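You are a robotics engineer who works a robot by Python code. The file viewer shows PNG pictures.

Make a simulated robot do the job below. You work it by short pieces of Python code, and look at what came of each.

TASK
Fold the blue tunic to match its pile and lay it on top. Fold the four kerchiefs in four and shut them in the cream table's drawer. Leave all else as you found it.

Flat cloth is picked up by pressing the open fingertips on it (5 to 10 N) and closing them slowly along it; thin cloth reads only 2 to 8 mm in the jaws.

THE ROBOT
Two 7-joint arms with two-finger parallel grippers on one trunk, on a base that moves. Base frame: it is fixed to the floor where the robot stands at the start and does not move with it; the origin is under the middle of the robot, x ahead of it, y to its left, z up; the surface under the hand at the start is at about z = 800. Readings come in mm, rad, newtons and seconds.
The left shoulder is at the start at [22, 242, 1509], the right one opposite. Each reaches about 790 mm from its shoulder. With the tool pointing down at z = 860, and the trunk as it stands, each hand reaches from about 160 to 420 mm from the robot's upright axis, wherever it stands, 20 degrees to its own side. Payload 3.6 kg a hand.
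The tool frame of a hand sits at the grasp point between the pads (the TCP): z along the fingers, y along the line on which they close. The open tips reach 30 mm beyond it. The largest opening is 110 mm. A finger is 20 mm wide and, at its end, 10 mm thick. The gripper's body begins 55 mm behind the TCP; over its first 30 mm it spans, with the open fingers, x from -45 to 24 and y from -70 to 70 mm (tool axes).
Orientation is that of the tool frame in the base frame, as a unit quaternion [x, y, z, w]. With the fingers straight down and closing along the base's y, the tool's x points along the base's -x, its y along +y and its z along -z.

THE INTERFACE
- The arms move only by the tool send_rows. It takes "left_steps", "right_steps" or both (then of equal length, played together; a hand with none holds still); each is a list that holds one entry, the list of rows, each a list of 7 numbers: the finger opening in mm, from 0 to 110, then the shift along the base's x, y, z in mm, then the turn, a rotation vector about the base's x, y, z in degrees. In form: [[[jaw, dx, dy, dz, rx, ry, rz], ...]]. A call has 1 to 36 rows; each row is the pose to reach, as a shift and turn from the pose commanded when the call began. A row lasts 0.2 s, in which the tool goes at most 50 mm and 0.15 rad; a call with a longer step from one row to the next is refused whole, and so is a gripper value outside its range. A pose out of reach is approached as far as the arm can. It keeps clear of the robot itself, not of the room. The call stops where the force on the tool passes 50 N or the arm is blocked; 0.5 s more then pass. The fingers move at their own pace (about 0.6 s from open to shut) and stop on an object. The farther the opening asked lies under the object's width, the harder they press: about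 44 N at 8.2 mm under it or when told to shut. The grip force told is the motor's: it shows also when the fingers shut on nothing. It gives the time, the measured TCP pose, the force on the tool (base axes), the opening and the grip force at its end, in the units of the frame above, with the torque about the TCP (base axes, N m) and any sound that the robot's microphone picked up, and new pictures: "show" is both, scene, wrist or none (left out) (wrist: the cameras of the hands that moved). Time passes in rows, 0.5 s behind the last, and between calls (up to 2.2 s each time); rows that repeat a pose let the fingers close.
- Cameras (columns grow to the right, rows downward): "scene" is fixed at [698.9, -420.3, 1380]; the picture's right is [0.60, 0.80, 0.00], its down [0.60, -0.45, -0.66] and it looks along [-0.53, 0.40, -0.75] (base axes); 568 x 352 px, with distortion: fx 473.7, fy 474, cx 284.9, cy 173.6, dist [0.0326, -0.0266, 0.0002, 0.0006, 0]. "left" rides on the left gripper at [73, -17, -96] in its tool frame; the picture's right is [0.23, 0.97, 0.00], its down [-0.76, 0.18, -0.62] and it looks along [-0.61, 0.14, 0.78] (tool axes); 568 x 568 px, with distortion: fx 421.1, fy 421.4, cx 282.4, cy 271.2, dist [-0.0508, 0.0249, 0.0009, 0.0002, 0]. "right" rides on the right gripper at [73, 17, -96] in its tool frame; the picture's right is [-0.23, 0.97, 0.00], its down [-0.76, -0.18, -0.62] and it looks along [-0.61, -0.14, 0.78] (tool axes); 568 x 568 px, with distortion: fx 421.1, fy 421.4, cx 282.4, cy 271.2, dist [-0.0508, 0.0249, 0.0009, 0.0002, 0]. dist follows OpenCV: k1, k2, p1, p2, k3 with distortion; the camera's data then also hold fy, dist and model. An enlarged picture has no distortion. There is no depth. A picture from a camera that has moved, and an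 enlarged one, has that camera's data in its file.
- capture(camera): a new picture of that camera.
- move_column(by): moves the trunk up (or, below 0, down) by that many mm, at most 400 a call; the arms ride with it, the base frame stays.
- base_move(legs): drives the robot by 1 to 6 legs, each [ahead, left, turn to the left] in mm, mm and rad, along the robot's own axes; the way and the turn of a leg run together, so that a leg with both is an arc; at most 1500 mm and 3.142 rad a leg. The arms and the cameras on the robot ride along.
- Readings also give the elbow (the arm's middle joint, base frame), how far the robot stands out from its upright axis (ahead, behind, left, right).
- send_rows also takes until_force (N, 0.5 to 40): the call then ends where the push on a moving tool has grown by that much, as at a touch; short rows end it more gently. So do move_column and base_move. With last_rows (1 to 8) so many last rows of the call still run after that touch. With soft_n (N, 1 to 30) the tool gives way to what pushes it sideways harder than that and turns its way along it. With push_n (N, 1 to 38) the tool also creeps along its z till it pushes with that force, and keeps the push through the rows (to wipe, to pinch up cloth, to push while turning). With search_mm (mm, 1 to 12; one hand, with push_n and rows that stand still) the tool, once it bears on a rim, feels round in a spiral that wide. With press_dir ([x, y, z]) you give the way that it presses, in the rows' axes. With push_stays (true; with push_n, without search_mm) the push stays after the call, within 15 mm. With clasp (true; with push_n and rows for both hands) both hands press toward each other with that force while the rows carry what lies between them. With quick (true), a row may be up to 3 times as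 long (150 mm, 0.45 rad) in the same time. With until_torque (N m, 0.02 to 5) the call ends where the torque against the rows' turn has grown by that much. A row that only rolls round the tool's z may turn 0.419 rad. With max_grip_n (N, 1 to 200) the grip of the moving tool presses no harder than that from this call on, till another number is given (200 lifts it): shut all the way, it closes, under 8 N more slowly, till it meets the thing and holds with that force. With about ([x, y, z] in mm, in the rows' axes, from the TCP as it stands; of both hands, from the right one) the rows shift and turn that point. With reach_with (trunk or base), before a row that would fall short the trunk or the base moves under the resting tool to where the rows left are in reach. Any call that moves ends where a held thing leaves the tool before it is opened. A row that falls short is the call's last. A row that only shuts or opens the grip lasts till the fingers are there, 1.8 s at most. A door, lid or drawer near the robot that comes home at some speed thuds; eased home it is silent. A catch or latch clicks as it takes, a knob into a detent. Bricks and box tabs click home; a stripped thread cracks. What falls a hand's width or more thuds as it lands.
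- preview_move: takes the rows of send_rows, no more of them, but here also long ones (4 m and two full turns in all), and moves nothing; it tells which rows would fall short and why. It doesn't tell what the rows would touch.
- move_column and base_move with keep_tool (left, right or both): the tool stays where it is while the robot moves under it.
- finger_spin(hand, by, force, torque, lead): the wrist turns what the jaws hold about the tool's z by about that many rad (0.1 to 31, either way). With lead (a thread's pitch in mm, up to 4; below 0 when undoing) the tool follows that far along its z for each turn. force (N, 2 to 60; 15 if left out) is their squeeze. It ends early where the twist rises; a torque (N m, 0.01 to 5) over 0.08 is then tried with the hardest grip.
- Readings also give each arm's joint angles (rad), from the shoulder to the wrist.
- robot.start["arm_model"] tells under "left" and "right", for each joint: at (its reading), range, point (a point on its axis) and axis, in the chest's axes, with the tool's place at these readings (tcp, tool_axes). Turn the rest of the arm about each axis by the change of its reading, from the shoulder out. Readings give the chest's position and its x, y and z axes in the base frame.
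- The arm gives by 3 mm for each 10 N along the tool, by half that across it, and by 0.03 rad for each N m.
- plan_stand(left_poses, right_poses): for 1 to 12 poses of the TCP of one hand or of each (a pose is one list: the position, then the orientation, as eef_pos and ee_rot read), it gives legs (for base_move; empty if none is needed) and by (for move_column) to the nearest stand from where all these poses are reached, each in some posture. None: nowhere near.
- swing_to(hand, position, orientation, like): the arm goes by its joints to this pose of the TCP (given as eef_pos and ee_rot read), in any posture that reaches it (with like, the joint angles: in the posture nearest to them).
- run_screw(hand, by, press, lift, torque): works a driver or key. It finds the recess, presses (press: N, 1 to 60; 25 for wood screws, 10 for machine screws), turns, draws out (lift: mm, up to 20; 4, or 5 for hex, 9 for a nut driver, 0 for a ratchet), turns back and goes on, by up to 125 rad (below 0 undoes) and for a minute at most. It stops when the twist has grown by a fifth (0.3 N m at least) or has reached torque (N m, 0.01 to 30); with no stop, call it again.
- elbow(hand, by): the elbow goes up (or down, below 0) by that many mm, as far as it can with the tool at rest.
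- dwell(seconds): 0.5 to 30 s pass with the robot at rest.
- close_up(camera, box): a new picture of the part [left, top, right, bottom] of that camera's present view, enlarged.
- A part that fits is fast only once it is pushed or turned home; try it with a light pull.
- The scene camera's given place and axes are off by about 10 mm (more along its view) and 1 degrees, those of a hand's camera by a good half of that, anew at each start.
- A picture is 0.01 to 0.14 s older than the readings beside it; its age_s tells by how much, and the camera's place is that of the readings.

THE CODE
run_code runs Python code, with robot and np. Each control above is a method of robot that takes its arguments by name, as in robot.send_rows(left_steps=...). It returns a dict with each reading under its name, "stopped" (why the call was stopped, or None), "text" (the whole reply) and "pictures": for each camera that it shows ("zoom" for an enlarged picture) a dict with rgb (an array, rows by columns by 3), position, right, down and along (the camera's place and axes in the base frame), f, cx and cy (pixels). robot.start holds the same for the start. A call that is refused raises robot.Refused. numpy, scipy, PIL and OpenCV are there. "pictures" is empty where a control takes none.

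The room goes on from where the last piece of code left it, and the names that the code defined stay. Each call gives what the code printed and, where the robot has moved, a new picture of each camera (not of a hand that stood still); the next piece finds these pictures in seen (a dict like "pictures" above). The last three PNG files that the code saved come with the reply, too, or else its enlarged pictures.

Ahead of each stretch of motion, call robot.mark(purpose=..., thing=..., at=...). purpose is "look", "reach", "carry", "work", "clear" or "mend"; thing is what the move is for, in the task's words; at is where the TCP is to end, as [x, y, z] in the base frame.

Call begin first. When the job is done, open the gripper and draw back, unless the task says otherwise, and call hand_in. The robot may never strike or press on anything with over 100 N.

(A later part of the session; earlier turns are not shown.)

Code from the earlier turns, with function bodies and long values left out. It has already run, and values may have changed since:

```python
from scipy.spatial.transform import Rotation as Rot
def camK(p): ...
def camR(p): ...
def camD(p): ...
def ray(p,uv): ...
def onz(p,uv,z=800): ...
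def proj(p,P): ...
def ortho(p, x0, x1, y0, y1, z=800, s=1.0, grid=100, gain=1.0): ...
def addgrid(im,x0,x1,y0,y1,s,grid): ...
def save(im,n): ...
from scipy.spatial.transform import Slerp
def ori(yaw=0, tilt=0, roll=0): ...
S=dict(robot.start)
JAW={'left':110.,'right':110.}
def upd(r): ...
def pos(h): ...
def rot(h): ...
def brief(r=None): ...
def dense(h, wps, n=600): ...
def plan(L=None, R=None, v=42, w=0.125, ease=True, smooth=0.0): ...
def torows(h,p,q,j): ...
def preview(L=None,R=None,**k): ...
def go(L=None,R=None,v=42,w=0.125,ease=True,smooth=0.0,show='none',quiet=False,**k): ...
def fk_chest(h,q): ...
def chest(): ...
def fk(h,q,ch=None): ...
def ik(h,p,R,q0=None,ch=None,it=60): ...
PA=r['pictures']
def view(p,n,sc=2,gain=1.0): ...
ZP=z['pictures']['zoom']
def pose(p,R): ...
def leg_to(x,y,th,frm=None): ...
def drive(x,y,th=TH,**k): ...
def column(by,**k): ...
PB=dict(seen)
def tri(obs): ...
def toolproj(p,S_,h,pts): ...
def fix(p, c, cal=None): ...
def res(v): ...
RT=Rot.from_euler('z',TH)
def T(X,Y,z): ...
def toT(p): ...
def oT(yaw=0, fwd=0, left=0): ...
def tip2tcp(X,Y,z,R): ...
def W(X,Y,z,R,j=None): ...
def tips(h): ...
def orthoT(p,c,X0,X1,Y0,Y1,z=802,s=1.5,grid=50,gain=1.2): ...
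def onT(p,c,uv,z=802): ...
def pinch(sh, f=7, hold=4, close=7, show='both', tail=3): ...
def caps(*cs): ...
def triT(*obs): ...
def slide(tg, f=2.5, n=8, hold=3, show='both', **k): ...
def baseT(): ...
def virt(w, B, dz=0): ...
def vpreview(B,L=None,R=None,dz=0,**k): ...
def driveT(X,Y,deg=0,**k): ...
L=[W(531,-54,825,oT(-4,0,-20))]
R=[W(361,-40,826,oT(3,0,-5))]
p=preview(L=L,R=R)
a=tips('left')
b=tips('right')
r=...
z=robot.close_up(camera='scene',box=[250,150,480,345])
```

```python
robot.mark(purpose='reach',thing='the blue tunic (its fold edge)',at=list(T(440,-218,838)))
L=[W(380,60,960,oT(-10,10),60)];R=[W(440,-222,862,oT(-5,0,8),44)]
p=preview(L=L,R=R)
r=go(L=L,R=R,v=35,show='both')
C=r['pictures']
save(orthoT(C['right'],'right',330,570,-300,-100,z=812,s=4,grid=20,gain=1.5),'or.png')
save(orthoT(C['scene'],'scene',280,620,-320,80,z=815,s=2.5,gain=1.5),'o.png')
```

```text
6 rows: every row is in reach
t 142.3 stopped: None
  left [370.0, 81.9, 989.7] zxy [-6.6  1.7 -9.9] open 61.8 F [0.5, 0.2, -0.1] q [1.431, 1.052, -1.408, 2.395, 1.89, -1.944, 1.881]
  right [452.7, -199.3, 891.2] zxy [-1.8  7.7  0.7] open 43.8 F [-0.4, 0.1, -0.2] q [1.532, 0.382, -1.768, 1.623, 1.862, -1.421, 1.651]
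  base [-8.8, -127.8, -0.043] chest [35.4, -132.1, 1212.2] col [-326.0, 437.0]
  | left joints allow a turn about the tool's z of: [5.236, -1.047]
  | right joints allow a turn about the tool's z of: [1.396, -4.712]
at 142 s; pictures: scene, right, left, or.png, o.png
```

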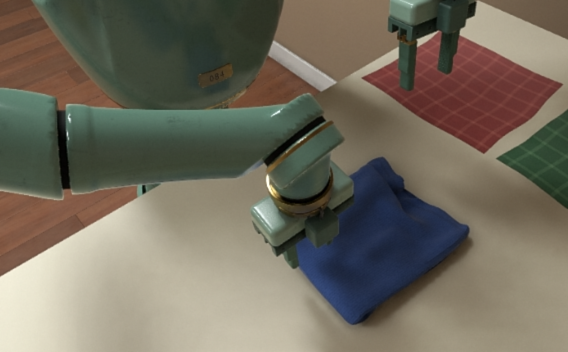

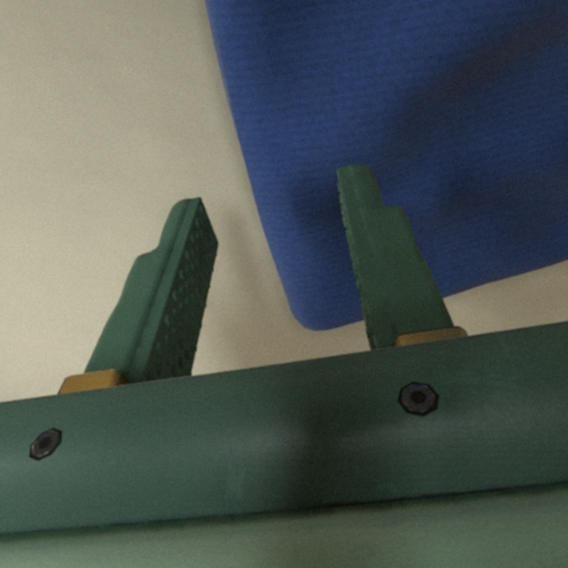

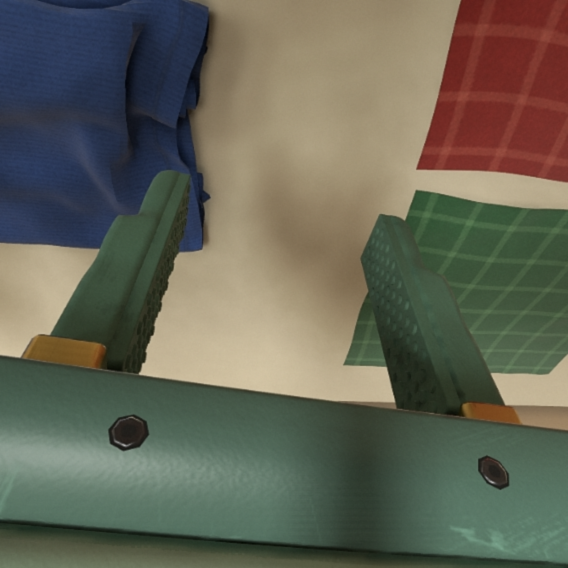

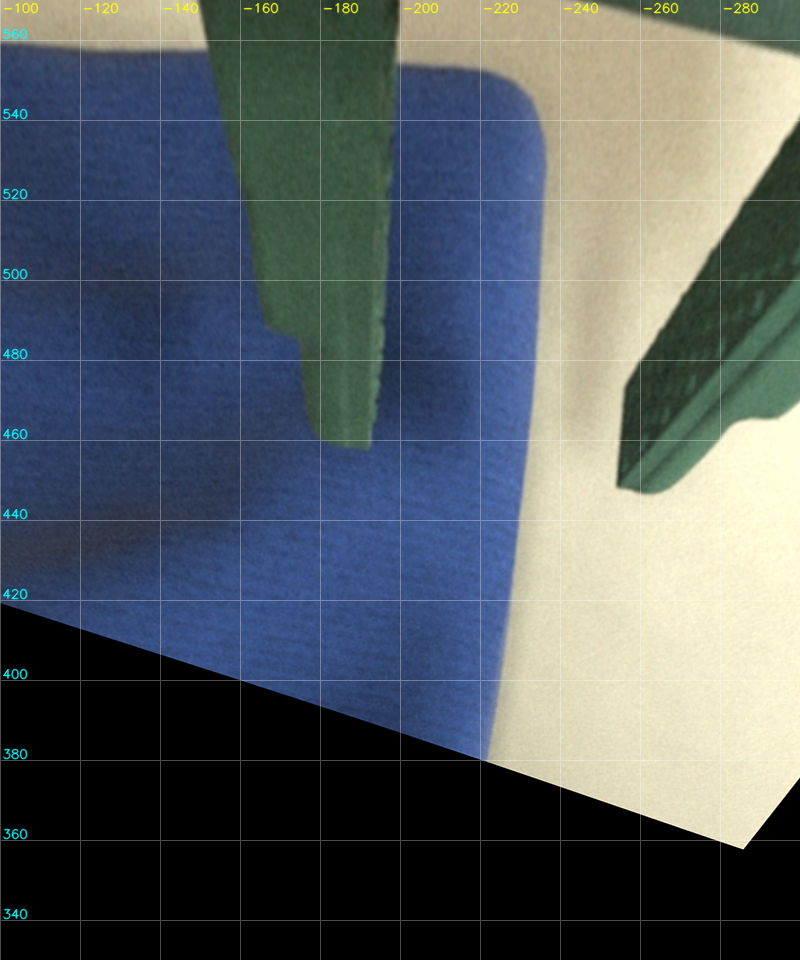

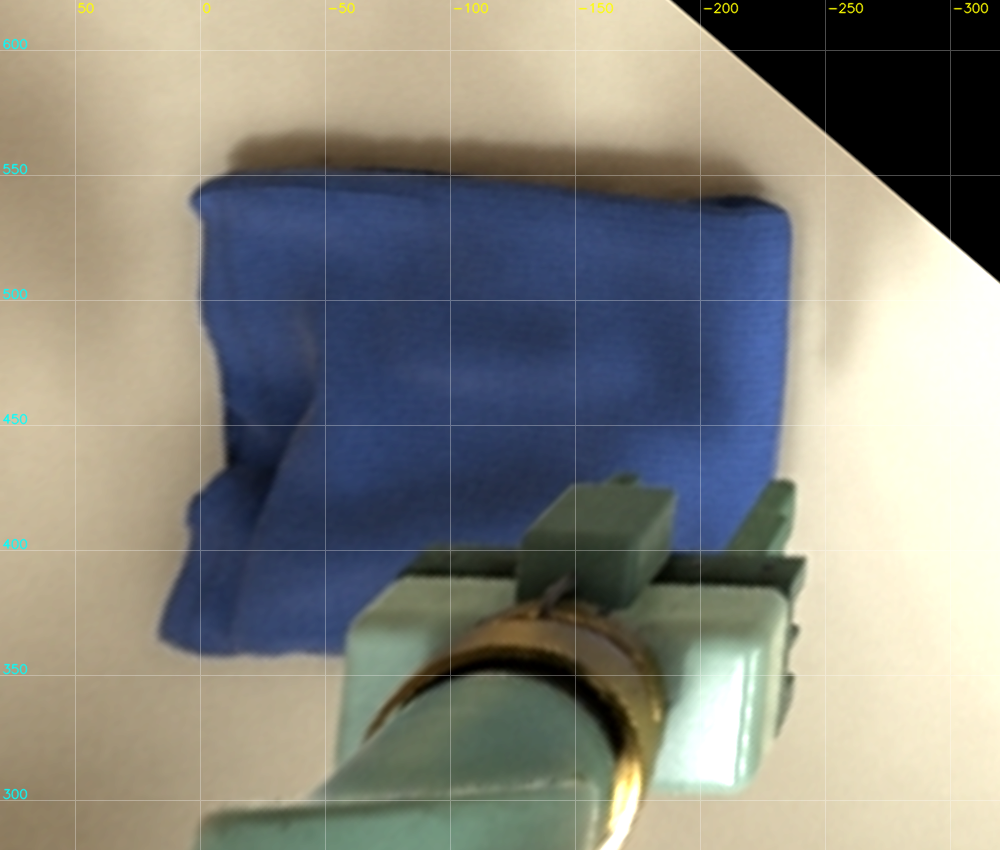

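```python
r=go(R=[W(447,-215,835,oT(-6,0,8),44),W(447,-214,812,oT(-6,0,8),44)],v=20,quiet=True)
j=44;d=RT.apply([1.5,14,-3])
rows=[[j,0,0,0,0,0,0]]*4+[[j*(1-k/9)]+list(d*k/9)+[0,0,0] for k in range(1,10)]+[[0]+list(d)+[0,0,0]]*4
r=upd(robot.send_rows(right_steps=[[[float(x) for x in w] for w in rows]],push_n=8,press_dir=[0,0,-1],show='both'));JAW['right']=0;brief(r);print(tips('right'),S['right_grasp_force'])
z=robot.close_up(camera='scene',box=[250,150,480,345]);view(z['pictures']['zoom'],'z1.png',2,1.7)
z=robot.close_up(camera='right',box=[150,40,400,290]);view(z['pictures']['zoom'],'z2.png',2,1.7)
```

```text
t 147.1 stopped: None
  left [369.7, 81.8, 989.9] zxy [-6.6  1.8 -9.8] open 61.8 F [0.3, 0.0, -0.1] q [1.431, 1.051, -1.408, 2.393, 1.892, -1.946, 1.883]
  right [460.4, -178.2, 835.5] zxy [-2.8  8.   1.1] open 7.5 F [-0.5, -3.1, 8.2] q [1.412, 0.279, -1.775, 1.445, 1.772, -1.344, 1.587]
  base [-8.8, -127.8, -0.043] chest [34.8, -132.0, 1212.1] col [-326.0, 437.0]
  | right joints allow a turn about the tool's z of: [1.396, -4.538]
[ 448.9 -201.   805.8] 15.7
at 148 s; pictures: scene, right, z1.png, z2.png
```

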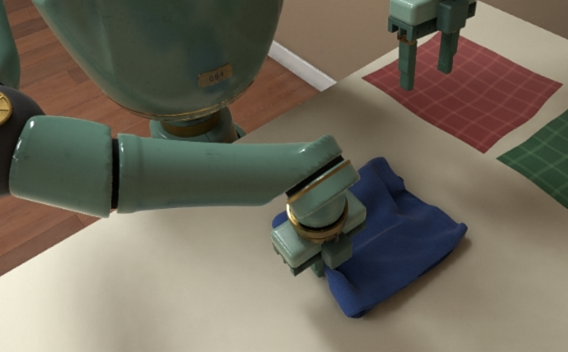

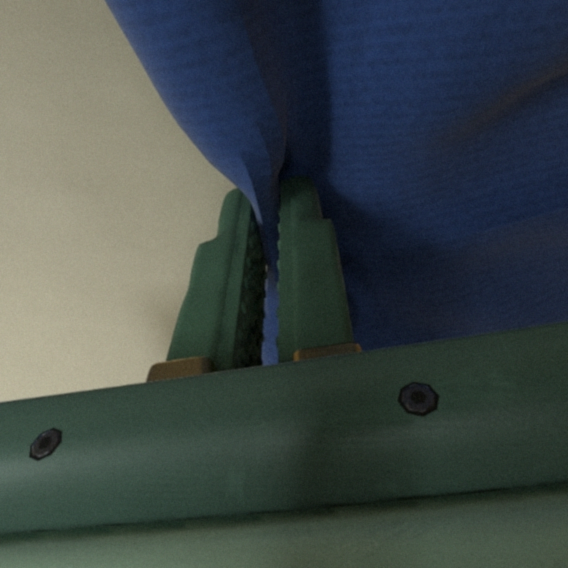

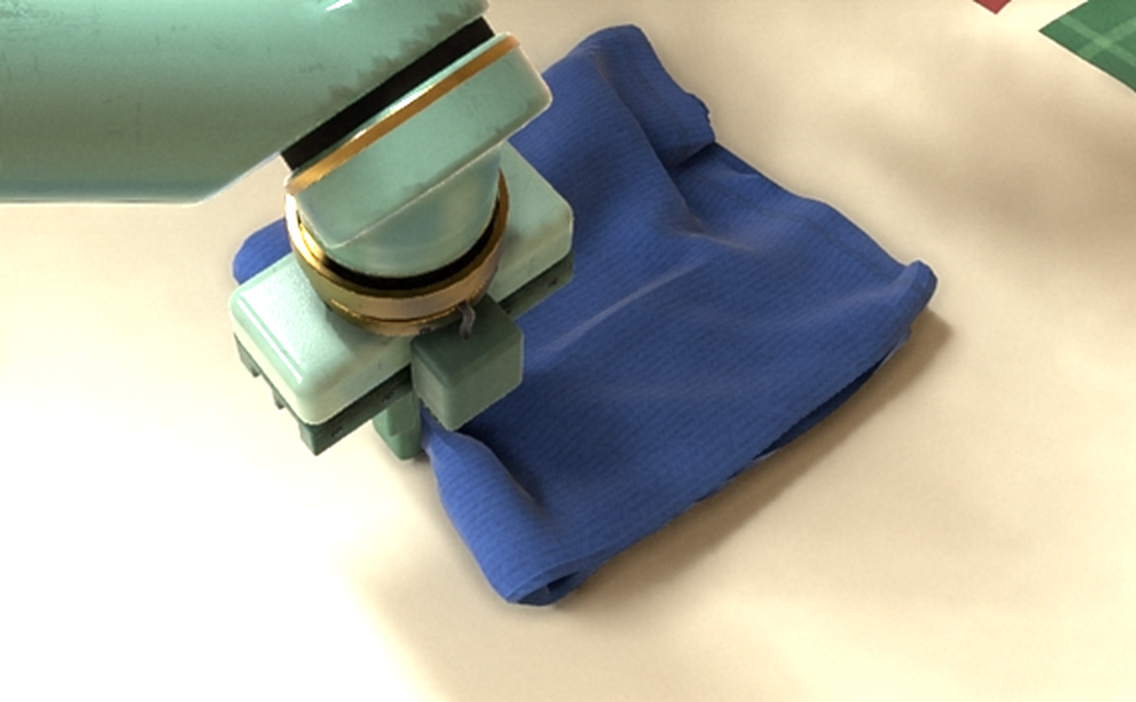

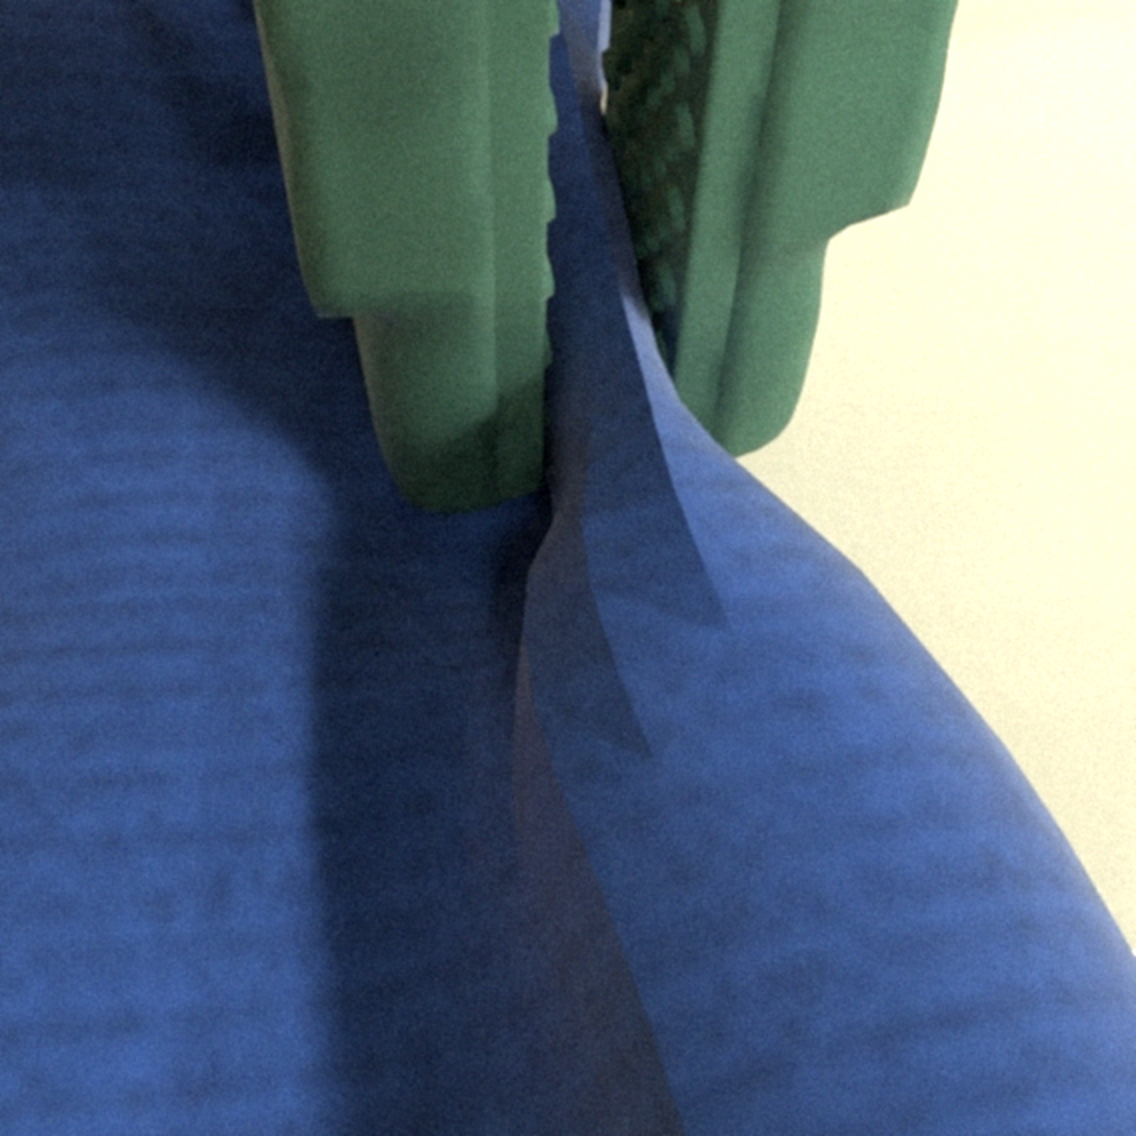

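```python
robot.mark(purpose='carry',thing='the blue tunic (to its pile)',at=list(T(390,-780,870)))
R=[W(449,-195,840,oT(-6,0,8)),W(450,-160,930,oT(-6,0,5)),W(445,-115,1010,oT(-6,0,0)),W(435,-105,1075,oT(-6,0,0))]
p=preview(R=R)
if 'every row' in p['text']:
    r=go(R=R,v=22,smooth=.8,show='both');print(S['right_grasp_force'])
    z=robot.close_up(camera='scene',box=[250,0,520,240]);view(z['pictures']['zoom'],'z1.png',2,1.7)
    view(robot.capture(camera='left')['pictures']['left'],'l.png',2,1.5)
```

```text
8 rows: every row is in reach
t 151.1 stopped: None
  left [370.2, 82.1, 989.6] zxy [-6.6  1.7 -9.7] open 61.8 F [0.4, 0.0, 0.0] q [1.431, 1.051, -1.408, 2.393, 1.892, -1.946, 1.883]
  right [439.9, -77.9, 1102.3] zxy [-2.2 -0.2 -0.1] open 7.2 F [-0.1, 0.2, -1.1] q [1.998, -0.028, -1.682, 1.372, 2.468, -1.84, 1.948]
  base [-8.8, -127.8, -0.043] chest [35.6, -131.9, 1212.1] col [-326.0, 437.0]
  | right joints allow a turn about the tool's z of: [1.396, -5.585]
15.3
at 152 s; pictures: scene, right, z1.png, l.png
```

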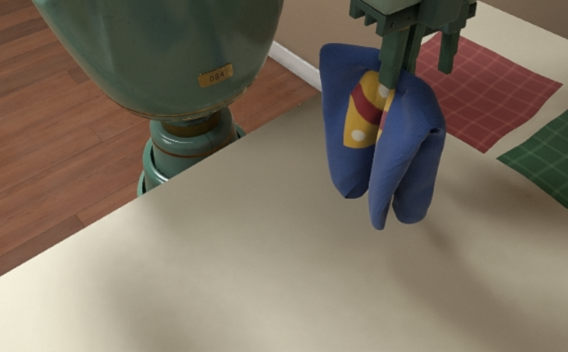

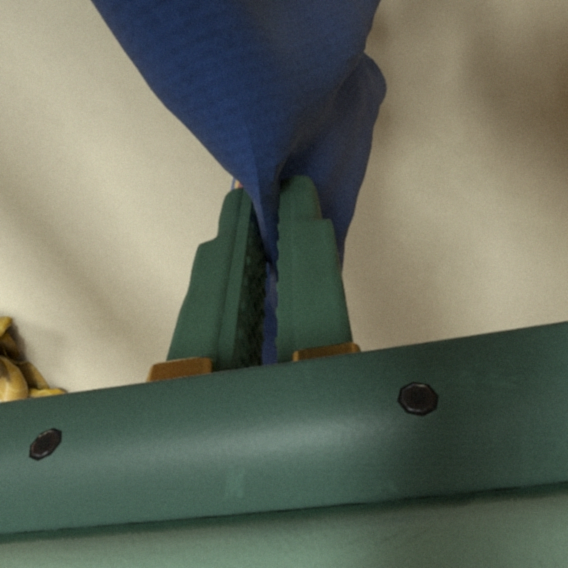

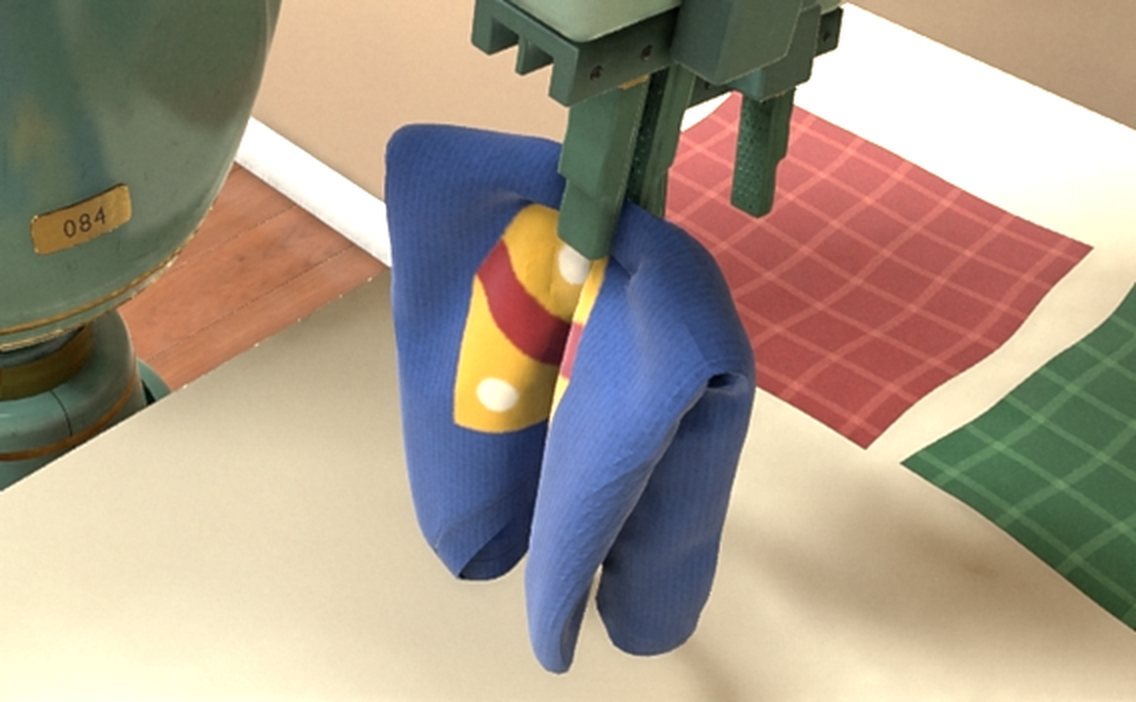

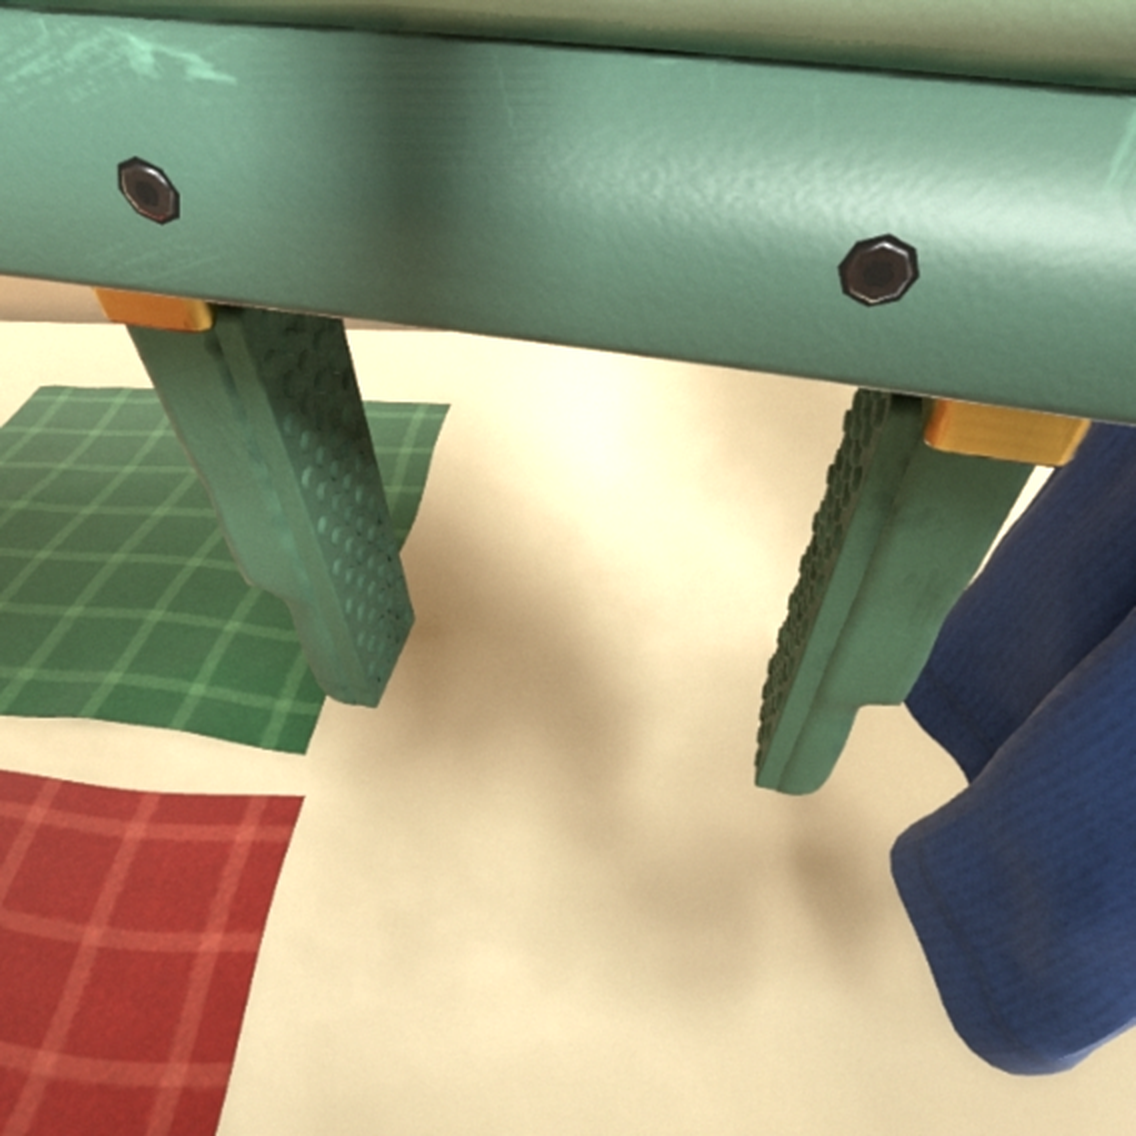

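```python
for B in[(-45,-600,0),(-45,-560,-10),(-45,-620,-10)]:
  for dz in(0,-80):
    print(B,dz,end=' ')
    vpreview(B,dz=dz,R=[W(380,-800,1095,oT(-6)),W(372,-1040,1085,oT(-6,0,-10)),W(380,-950,1010,oT(-6,0,-25)),W(387,-860,925,oT(-6,0,-45)),W(392,-797,858,oT(-6,0,-62))],
       L=[W(400,-400,1000,oT(-40,0,0)),W(450,-480,1050,oT(-85,0,-10))]+[W(450,-480,1050,oT(-85,0,-10))]*3)
```

```text
(-45, -600, 0) 0 23 rows: every row is in reach
(-45, -600, 0) -80 23 rows: every row is in reach
(-45, -560, -10) 0 22 rows: every row is in reach
(-45, -560, -10) -80 22 rows: every row is in reach
(-45, -620, -10) 0 21 rows: every row is in reach
(-45, -620, -10) -80 21 rows: every row is in reach
at 153 s; pictures: scene
```

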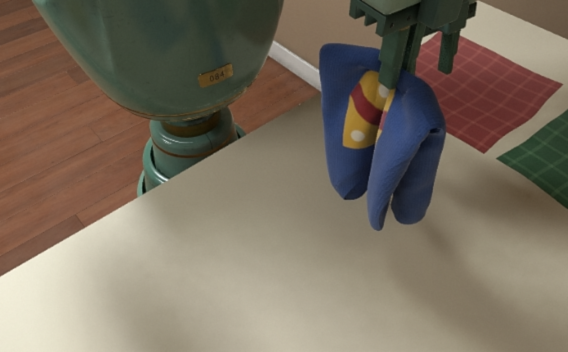

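```python
r=driveT(-55,-590,-8);print(baseT(),tips('left'),tips('right'))
R=[W(385,-700,1110,oT(-6)),W(374,-1030,1110,oT(-6,0,-8))];L=[W(390,-450,1010,oT(-45,0,0),100),W(450,-540,1030,oT(-85,0,-10),110)]
p=preview(L=L,R=R)
if 'every row' in p['text']:
    r=go(L=L,R=R,v=30,smooth=1,show='both');robot.dwell(seconds=.5) if False else None
    C=caps('left');view(C['left'],'l.png',2,1.1)
    save(orthoT(C['left'],'left',240,560,-1100,-700,z=835,s=2.5,grid=50,gain=1.2),'ol.png')
```

```text
t 156.3 stopped: None
  left [364.8, -400.7, 989.9] zxy [-8.6  1.8 -9.7] open 61.8 F [0.2, -0.1, 0.2] q [1.433, 1.051, -1.408, 2.393, 1.894, -1.946, 1.883]
  right [428.8, -563.0, 1101.8] zxy [-4.1 -0.2 -0.1] open 7.2 F [0.0, 0.1, -0.8] q [1.997, -0.028, -1.682, 1.372, 2.468, -1.841, 1.948]
  base [-20.5, -601.5, -0.083] chest [22.6, -602.8, 1212.1] col [-325.0, 438.0]
[ -56.1  -599.2    -8.16] [ 345.5 -421.8  960.3] [ 394.7 -587.6 1071.8]
14 rows: every row is in reach
t 160.8 stopped: None
  left [480.7, -507.5, 1059.3] zxy [-81.7  -0.7 -10.1] open 109.9 F [0.0, 0.1, 0.1] q [1.443, 0.581, -1.107, 1.737, 2.227, -2.178, 0.511]
  right [434.2, -1000.8, 1139.8] zxy [-2.5 -7.9 -1. ] open 7.0 F [-0.2, -0.4, -1.1] q [2.075, 1.011, -1.709, 1.676, 2.477, -2.258, 1.421]
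  base [-20.5, -601.6, -0.083] chest [22.6, -602.7, 1212.0] col [-325.0, 438.0]
  | left joints allow a turn about the tool's z of: [3.84, -3.316]
  | right joints allow a turn about the tool's z of: [1.92, -4.887]
at 161 s; pictures: scene, right, left, l.png, ol.png
```

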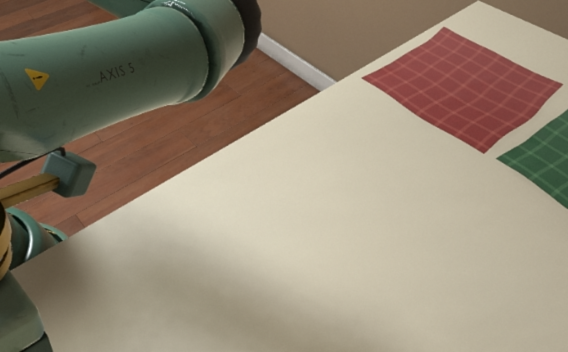

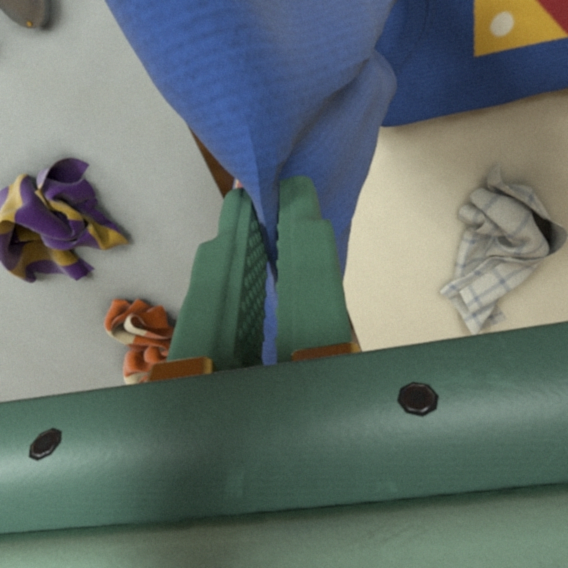

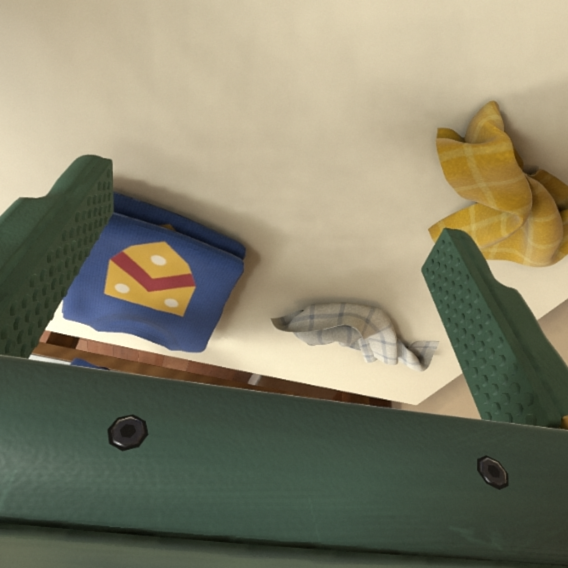

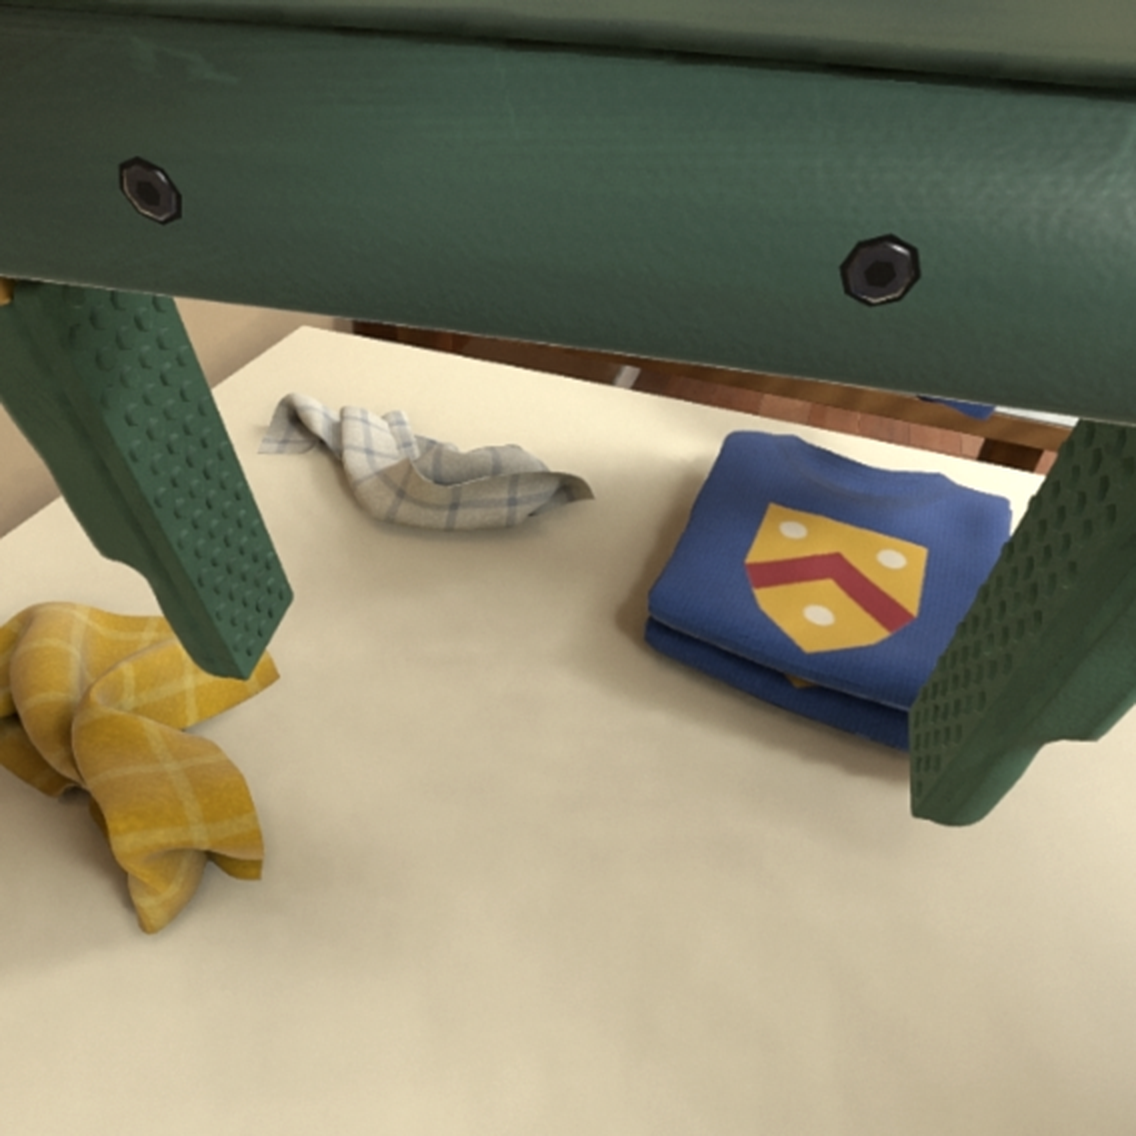

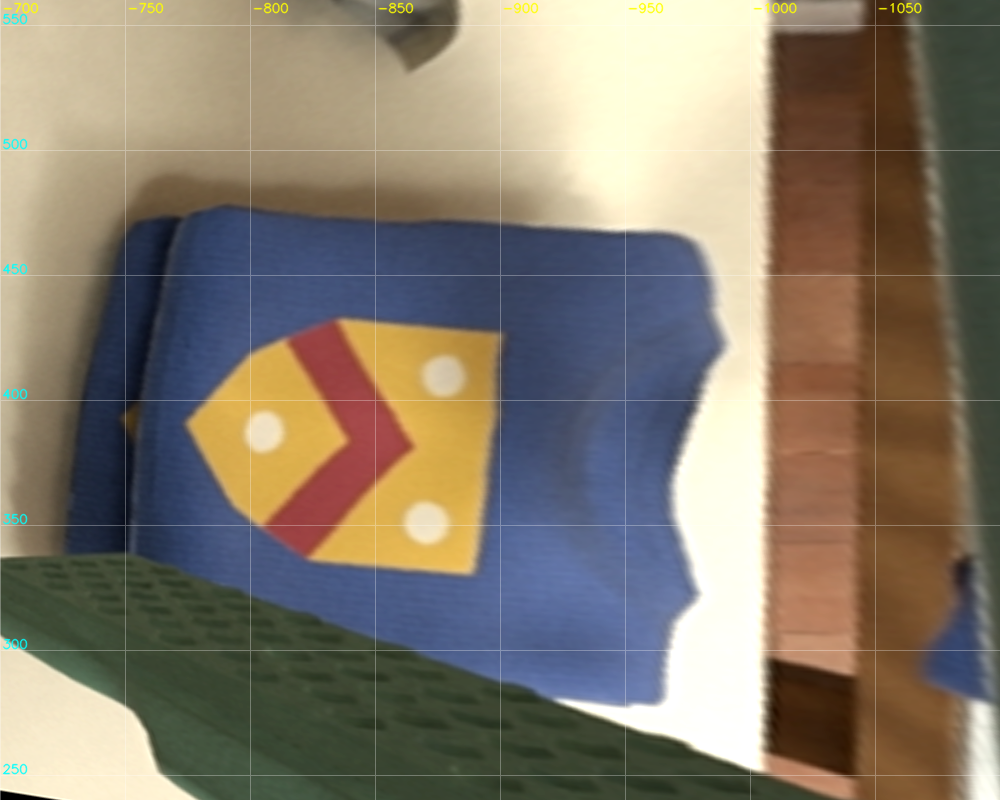

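```python
C=caps('left','right');PG=C
print('dot',triT((C['left'],'left',(171,303)),(C['right'],'right',(502,24))))
print('corner',triT((C['left'],'left',(182,316)),(C['right'],'right',(474,57))))
print('dot4',triT((C['left'],'left',(171,303)),(C['right'],'right',(502,24)),(PB['right'],'right',(273,174)),(ZP,'right',(334.5,336))))
print('dot_near',triT((C['left'],'left',(122,288)),(PB['right'],'right',(206,157)),(ZP,'right',(228,311.5))))
print('dot_low',triT((C['left'],'left',(158,260)),(PB['right'],'right',(281,108)),(ZP,'right',(319.5,232))))
save(orthoT(C['right'],'right',300,900,-1100,-700,z=830,s=1.8,grid=50,gain=1.2),'or.png')
print(onT(C['left'],'left',[[415,404],[55,328]],800),onT(PA['right'],'right',[[396,212],[57,180]],800))
```

```text
dot (array([ 410.5, -888.4,  828.2]), [0.9, 1.6])
corner (array([ 428.3, -910.7,  829. ]), [1.7, 2.9])
dot4 (array([ 410.6, -890.8,  836.1]), [6.7, 1.5, 4.8, 8.7])
dot_near (array([ 350.9, -892. ,  829.7]), [7.0, 4.9, 9.1])
dot_low (array([ 388.5, -823.2,  830. ]), [7.1, 5.0, 9.5])
[[  868.7 -1073.1   800. ]
 [  247.1 -1058.3   800. ]] [[  887.2 -1097.4   800. ]
 [  168.5 -1107.2   800. ]]
at 162 s; pictures: or.png
```

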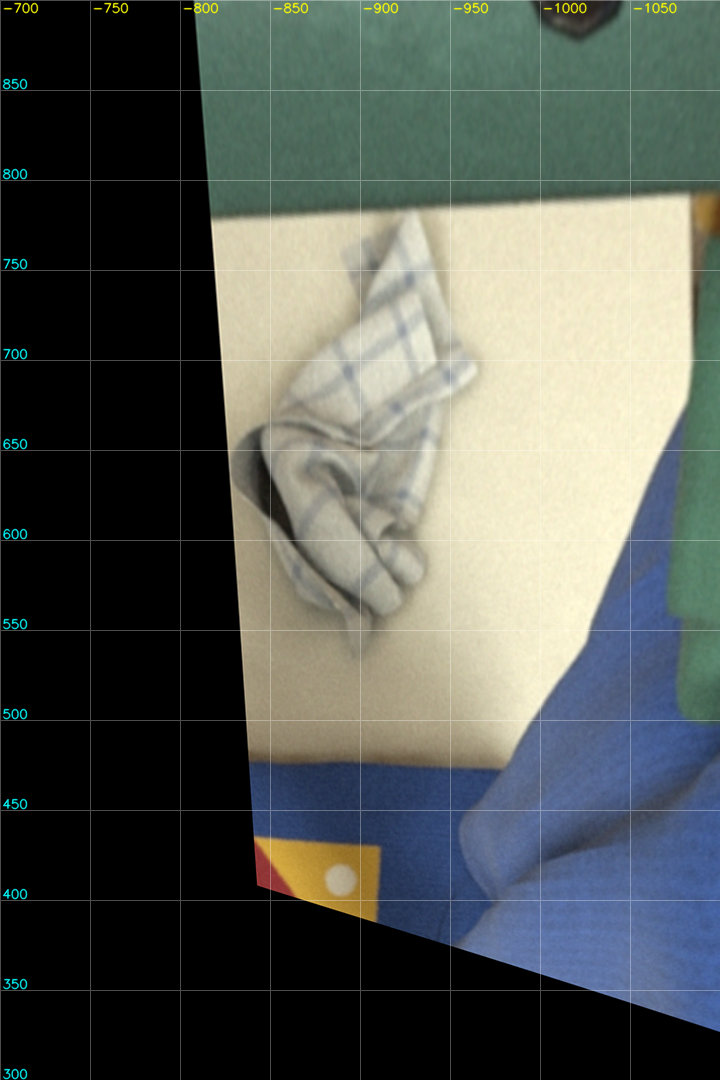

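```python
R=[W(370,-1035,1062,oT(-6,0,-10)),W(376,-962,1025,oT(-6,0,-22)),W(382,-892,975,oT(-6,0,-36)),W(386,-842,918,oT(-6,0,-48))]
Lw=W(500,-600,1080,oT(-100,0,0),110);a=pos('left')
L=[(a+(Lw[0]-a)*k,Slerp([0,1],Rot.concatenate([rot('left'),Lw[1]]))(k),110) for k in(.3,.6,.8,1)]
p=preview(L=L+[Lw],R=R+[W(391,-793,852,oT(-6,0,-62))])
if 'every row' in p['text']:
    r=go(L=L,R=R,v=22,smooth=.8,show='both')
    C=caps('left');view(C['left'],'l.png',2,1.1)
```

```text
11 rows: every row is in reach
t 165.5 stopped: None
  left [534.8, -569.6, 1109.9] zxy [-96.6  -0.3   0.1] open 109.9 F [0.3, 0.2, -0.1] q [1.684, 0.227, -1.227, 1.223, 2.368, -2.423, 0.295]
  right [433.5, -795.2, 938.0] zxy [ -5.8 -47.8  -6.6] open 6.4 F [-0.4, -1.0, -0.5] q [1.791, 0.105, -2.175, 1.555, 2.253, -2.243, 2.206]
  base [-20.5, -601.6, -0.083] chest [22.7, -602.8, 1211.8] col [-325.0, 438.0]
  | left joints allow a turn about the tool's z of: [3.491, -3.316]
  | right joints allow a turn about the tool's z of: [1.047, -5.585]
at 166 s; pictures: scene, right, left, l.png
```

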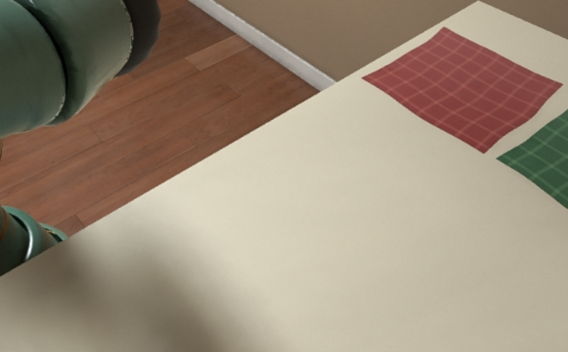

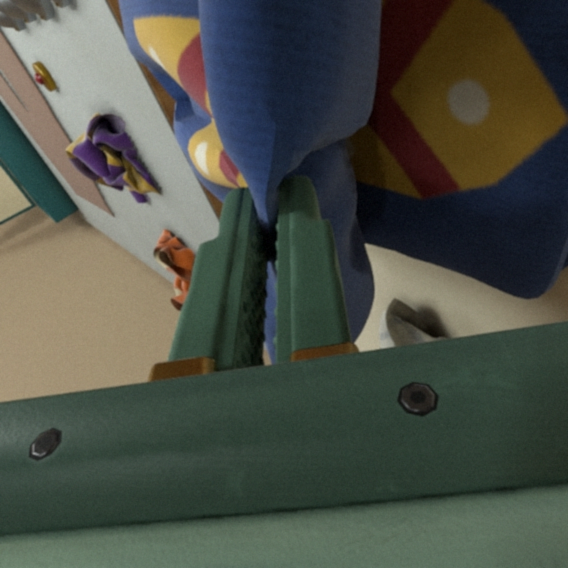

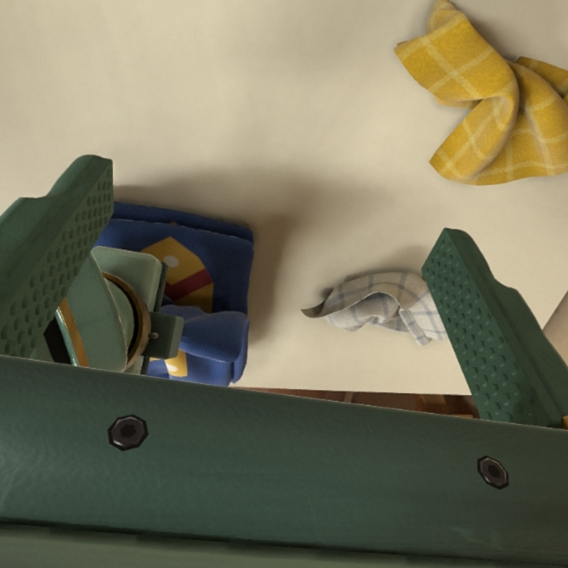

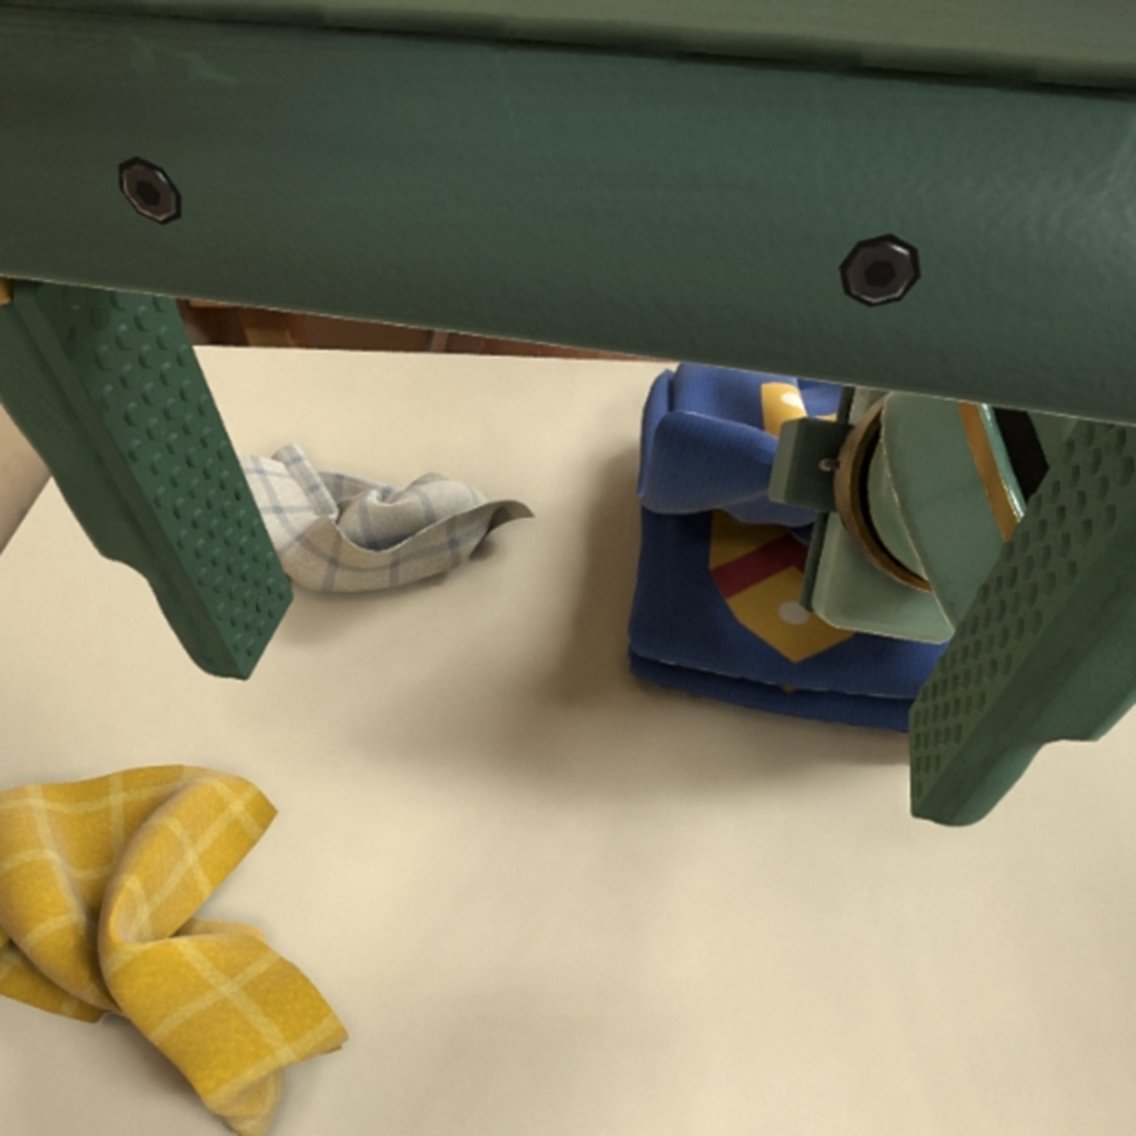

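```python
R=[W(389,-815,872,oT(-6,0,-58)),W(391,-793,853,oT(-6,0,-62))]
L=[W(505,-680,1075,oT(-108,0,-4),110),W(510,-750,1070,oT(-115,0,-8),110)]
p=preview(L=L,R=R)
if 'every row' not in p['text']:
    L=[W(495,-650,1075,oT(-105,0,-8),110),W(490,-700,1070,oT(-110,0,-15),110)];p=preview(L=L,R=R)
if 'every row' in p['text']:
    r=go(L=L,R=R,v=25,w=.06,smooth=.8,show='both')
    C=caps('left');view(C['left'],'l.png',2,1.1)
    save(orthoT(C['left'],'left',240,560,-1100,-700,z=850,s=2.5,grid=50,gain=1.2),'ol.png')
```

```text
5 rows: every row is in reach
t 169.7 stopped: None
  left [553.2, -713.4, 1100.1] zxy [-111.4    3.3   -7.2] open 109.9 F [0.0, 0.2, 0.1] q [1.684, -0.276, -0.997, 0.564, 1.909, -2.173, -0.326]
  right [436.5, -742.7, 867.7] zxy [ -8.9 -61.4 -10.6] open 6.4 F [-0.2, -2.1, 1.3] q [1.51, -0.227, -2.295, 1.061, 2.318, -2.454, 2.279]
  base [-20.5, -601.6, -0.083] chest [22.6, -602.7, 1211.8] col [-325.0, 438.0]
  | left joints allow a turn about the tool's z of: [2.618, -3.491]
  | right joints allow a turn about the tool's z of: [0.873, -5.585]
at 170 s; pictures: scene, right, left, l.png, ol.png
```

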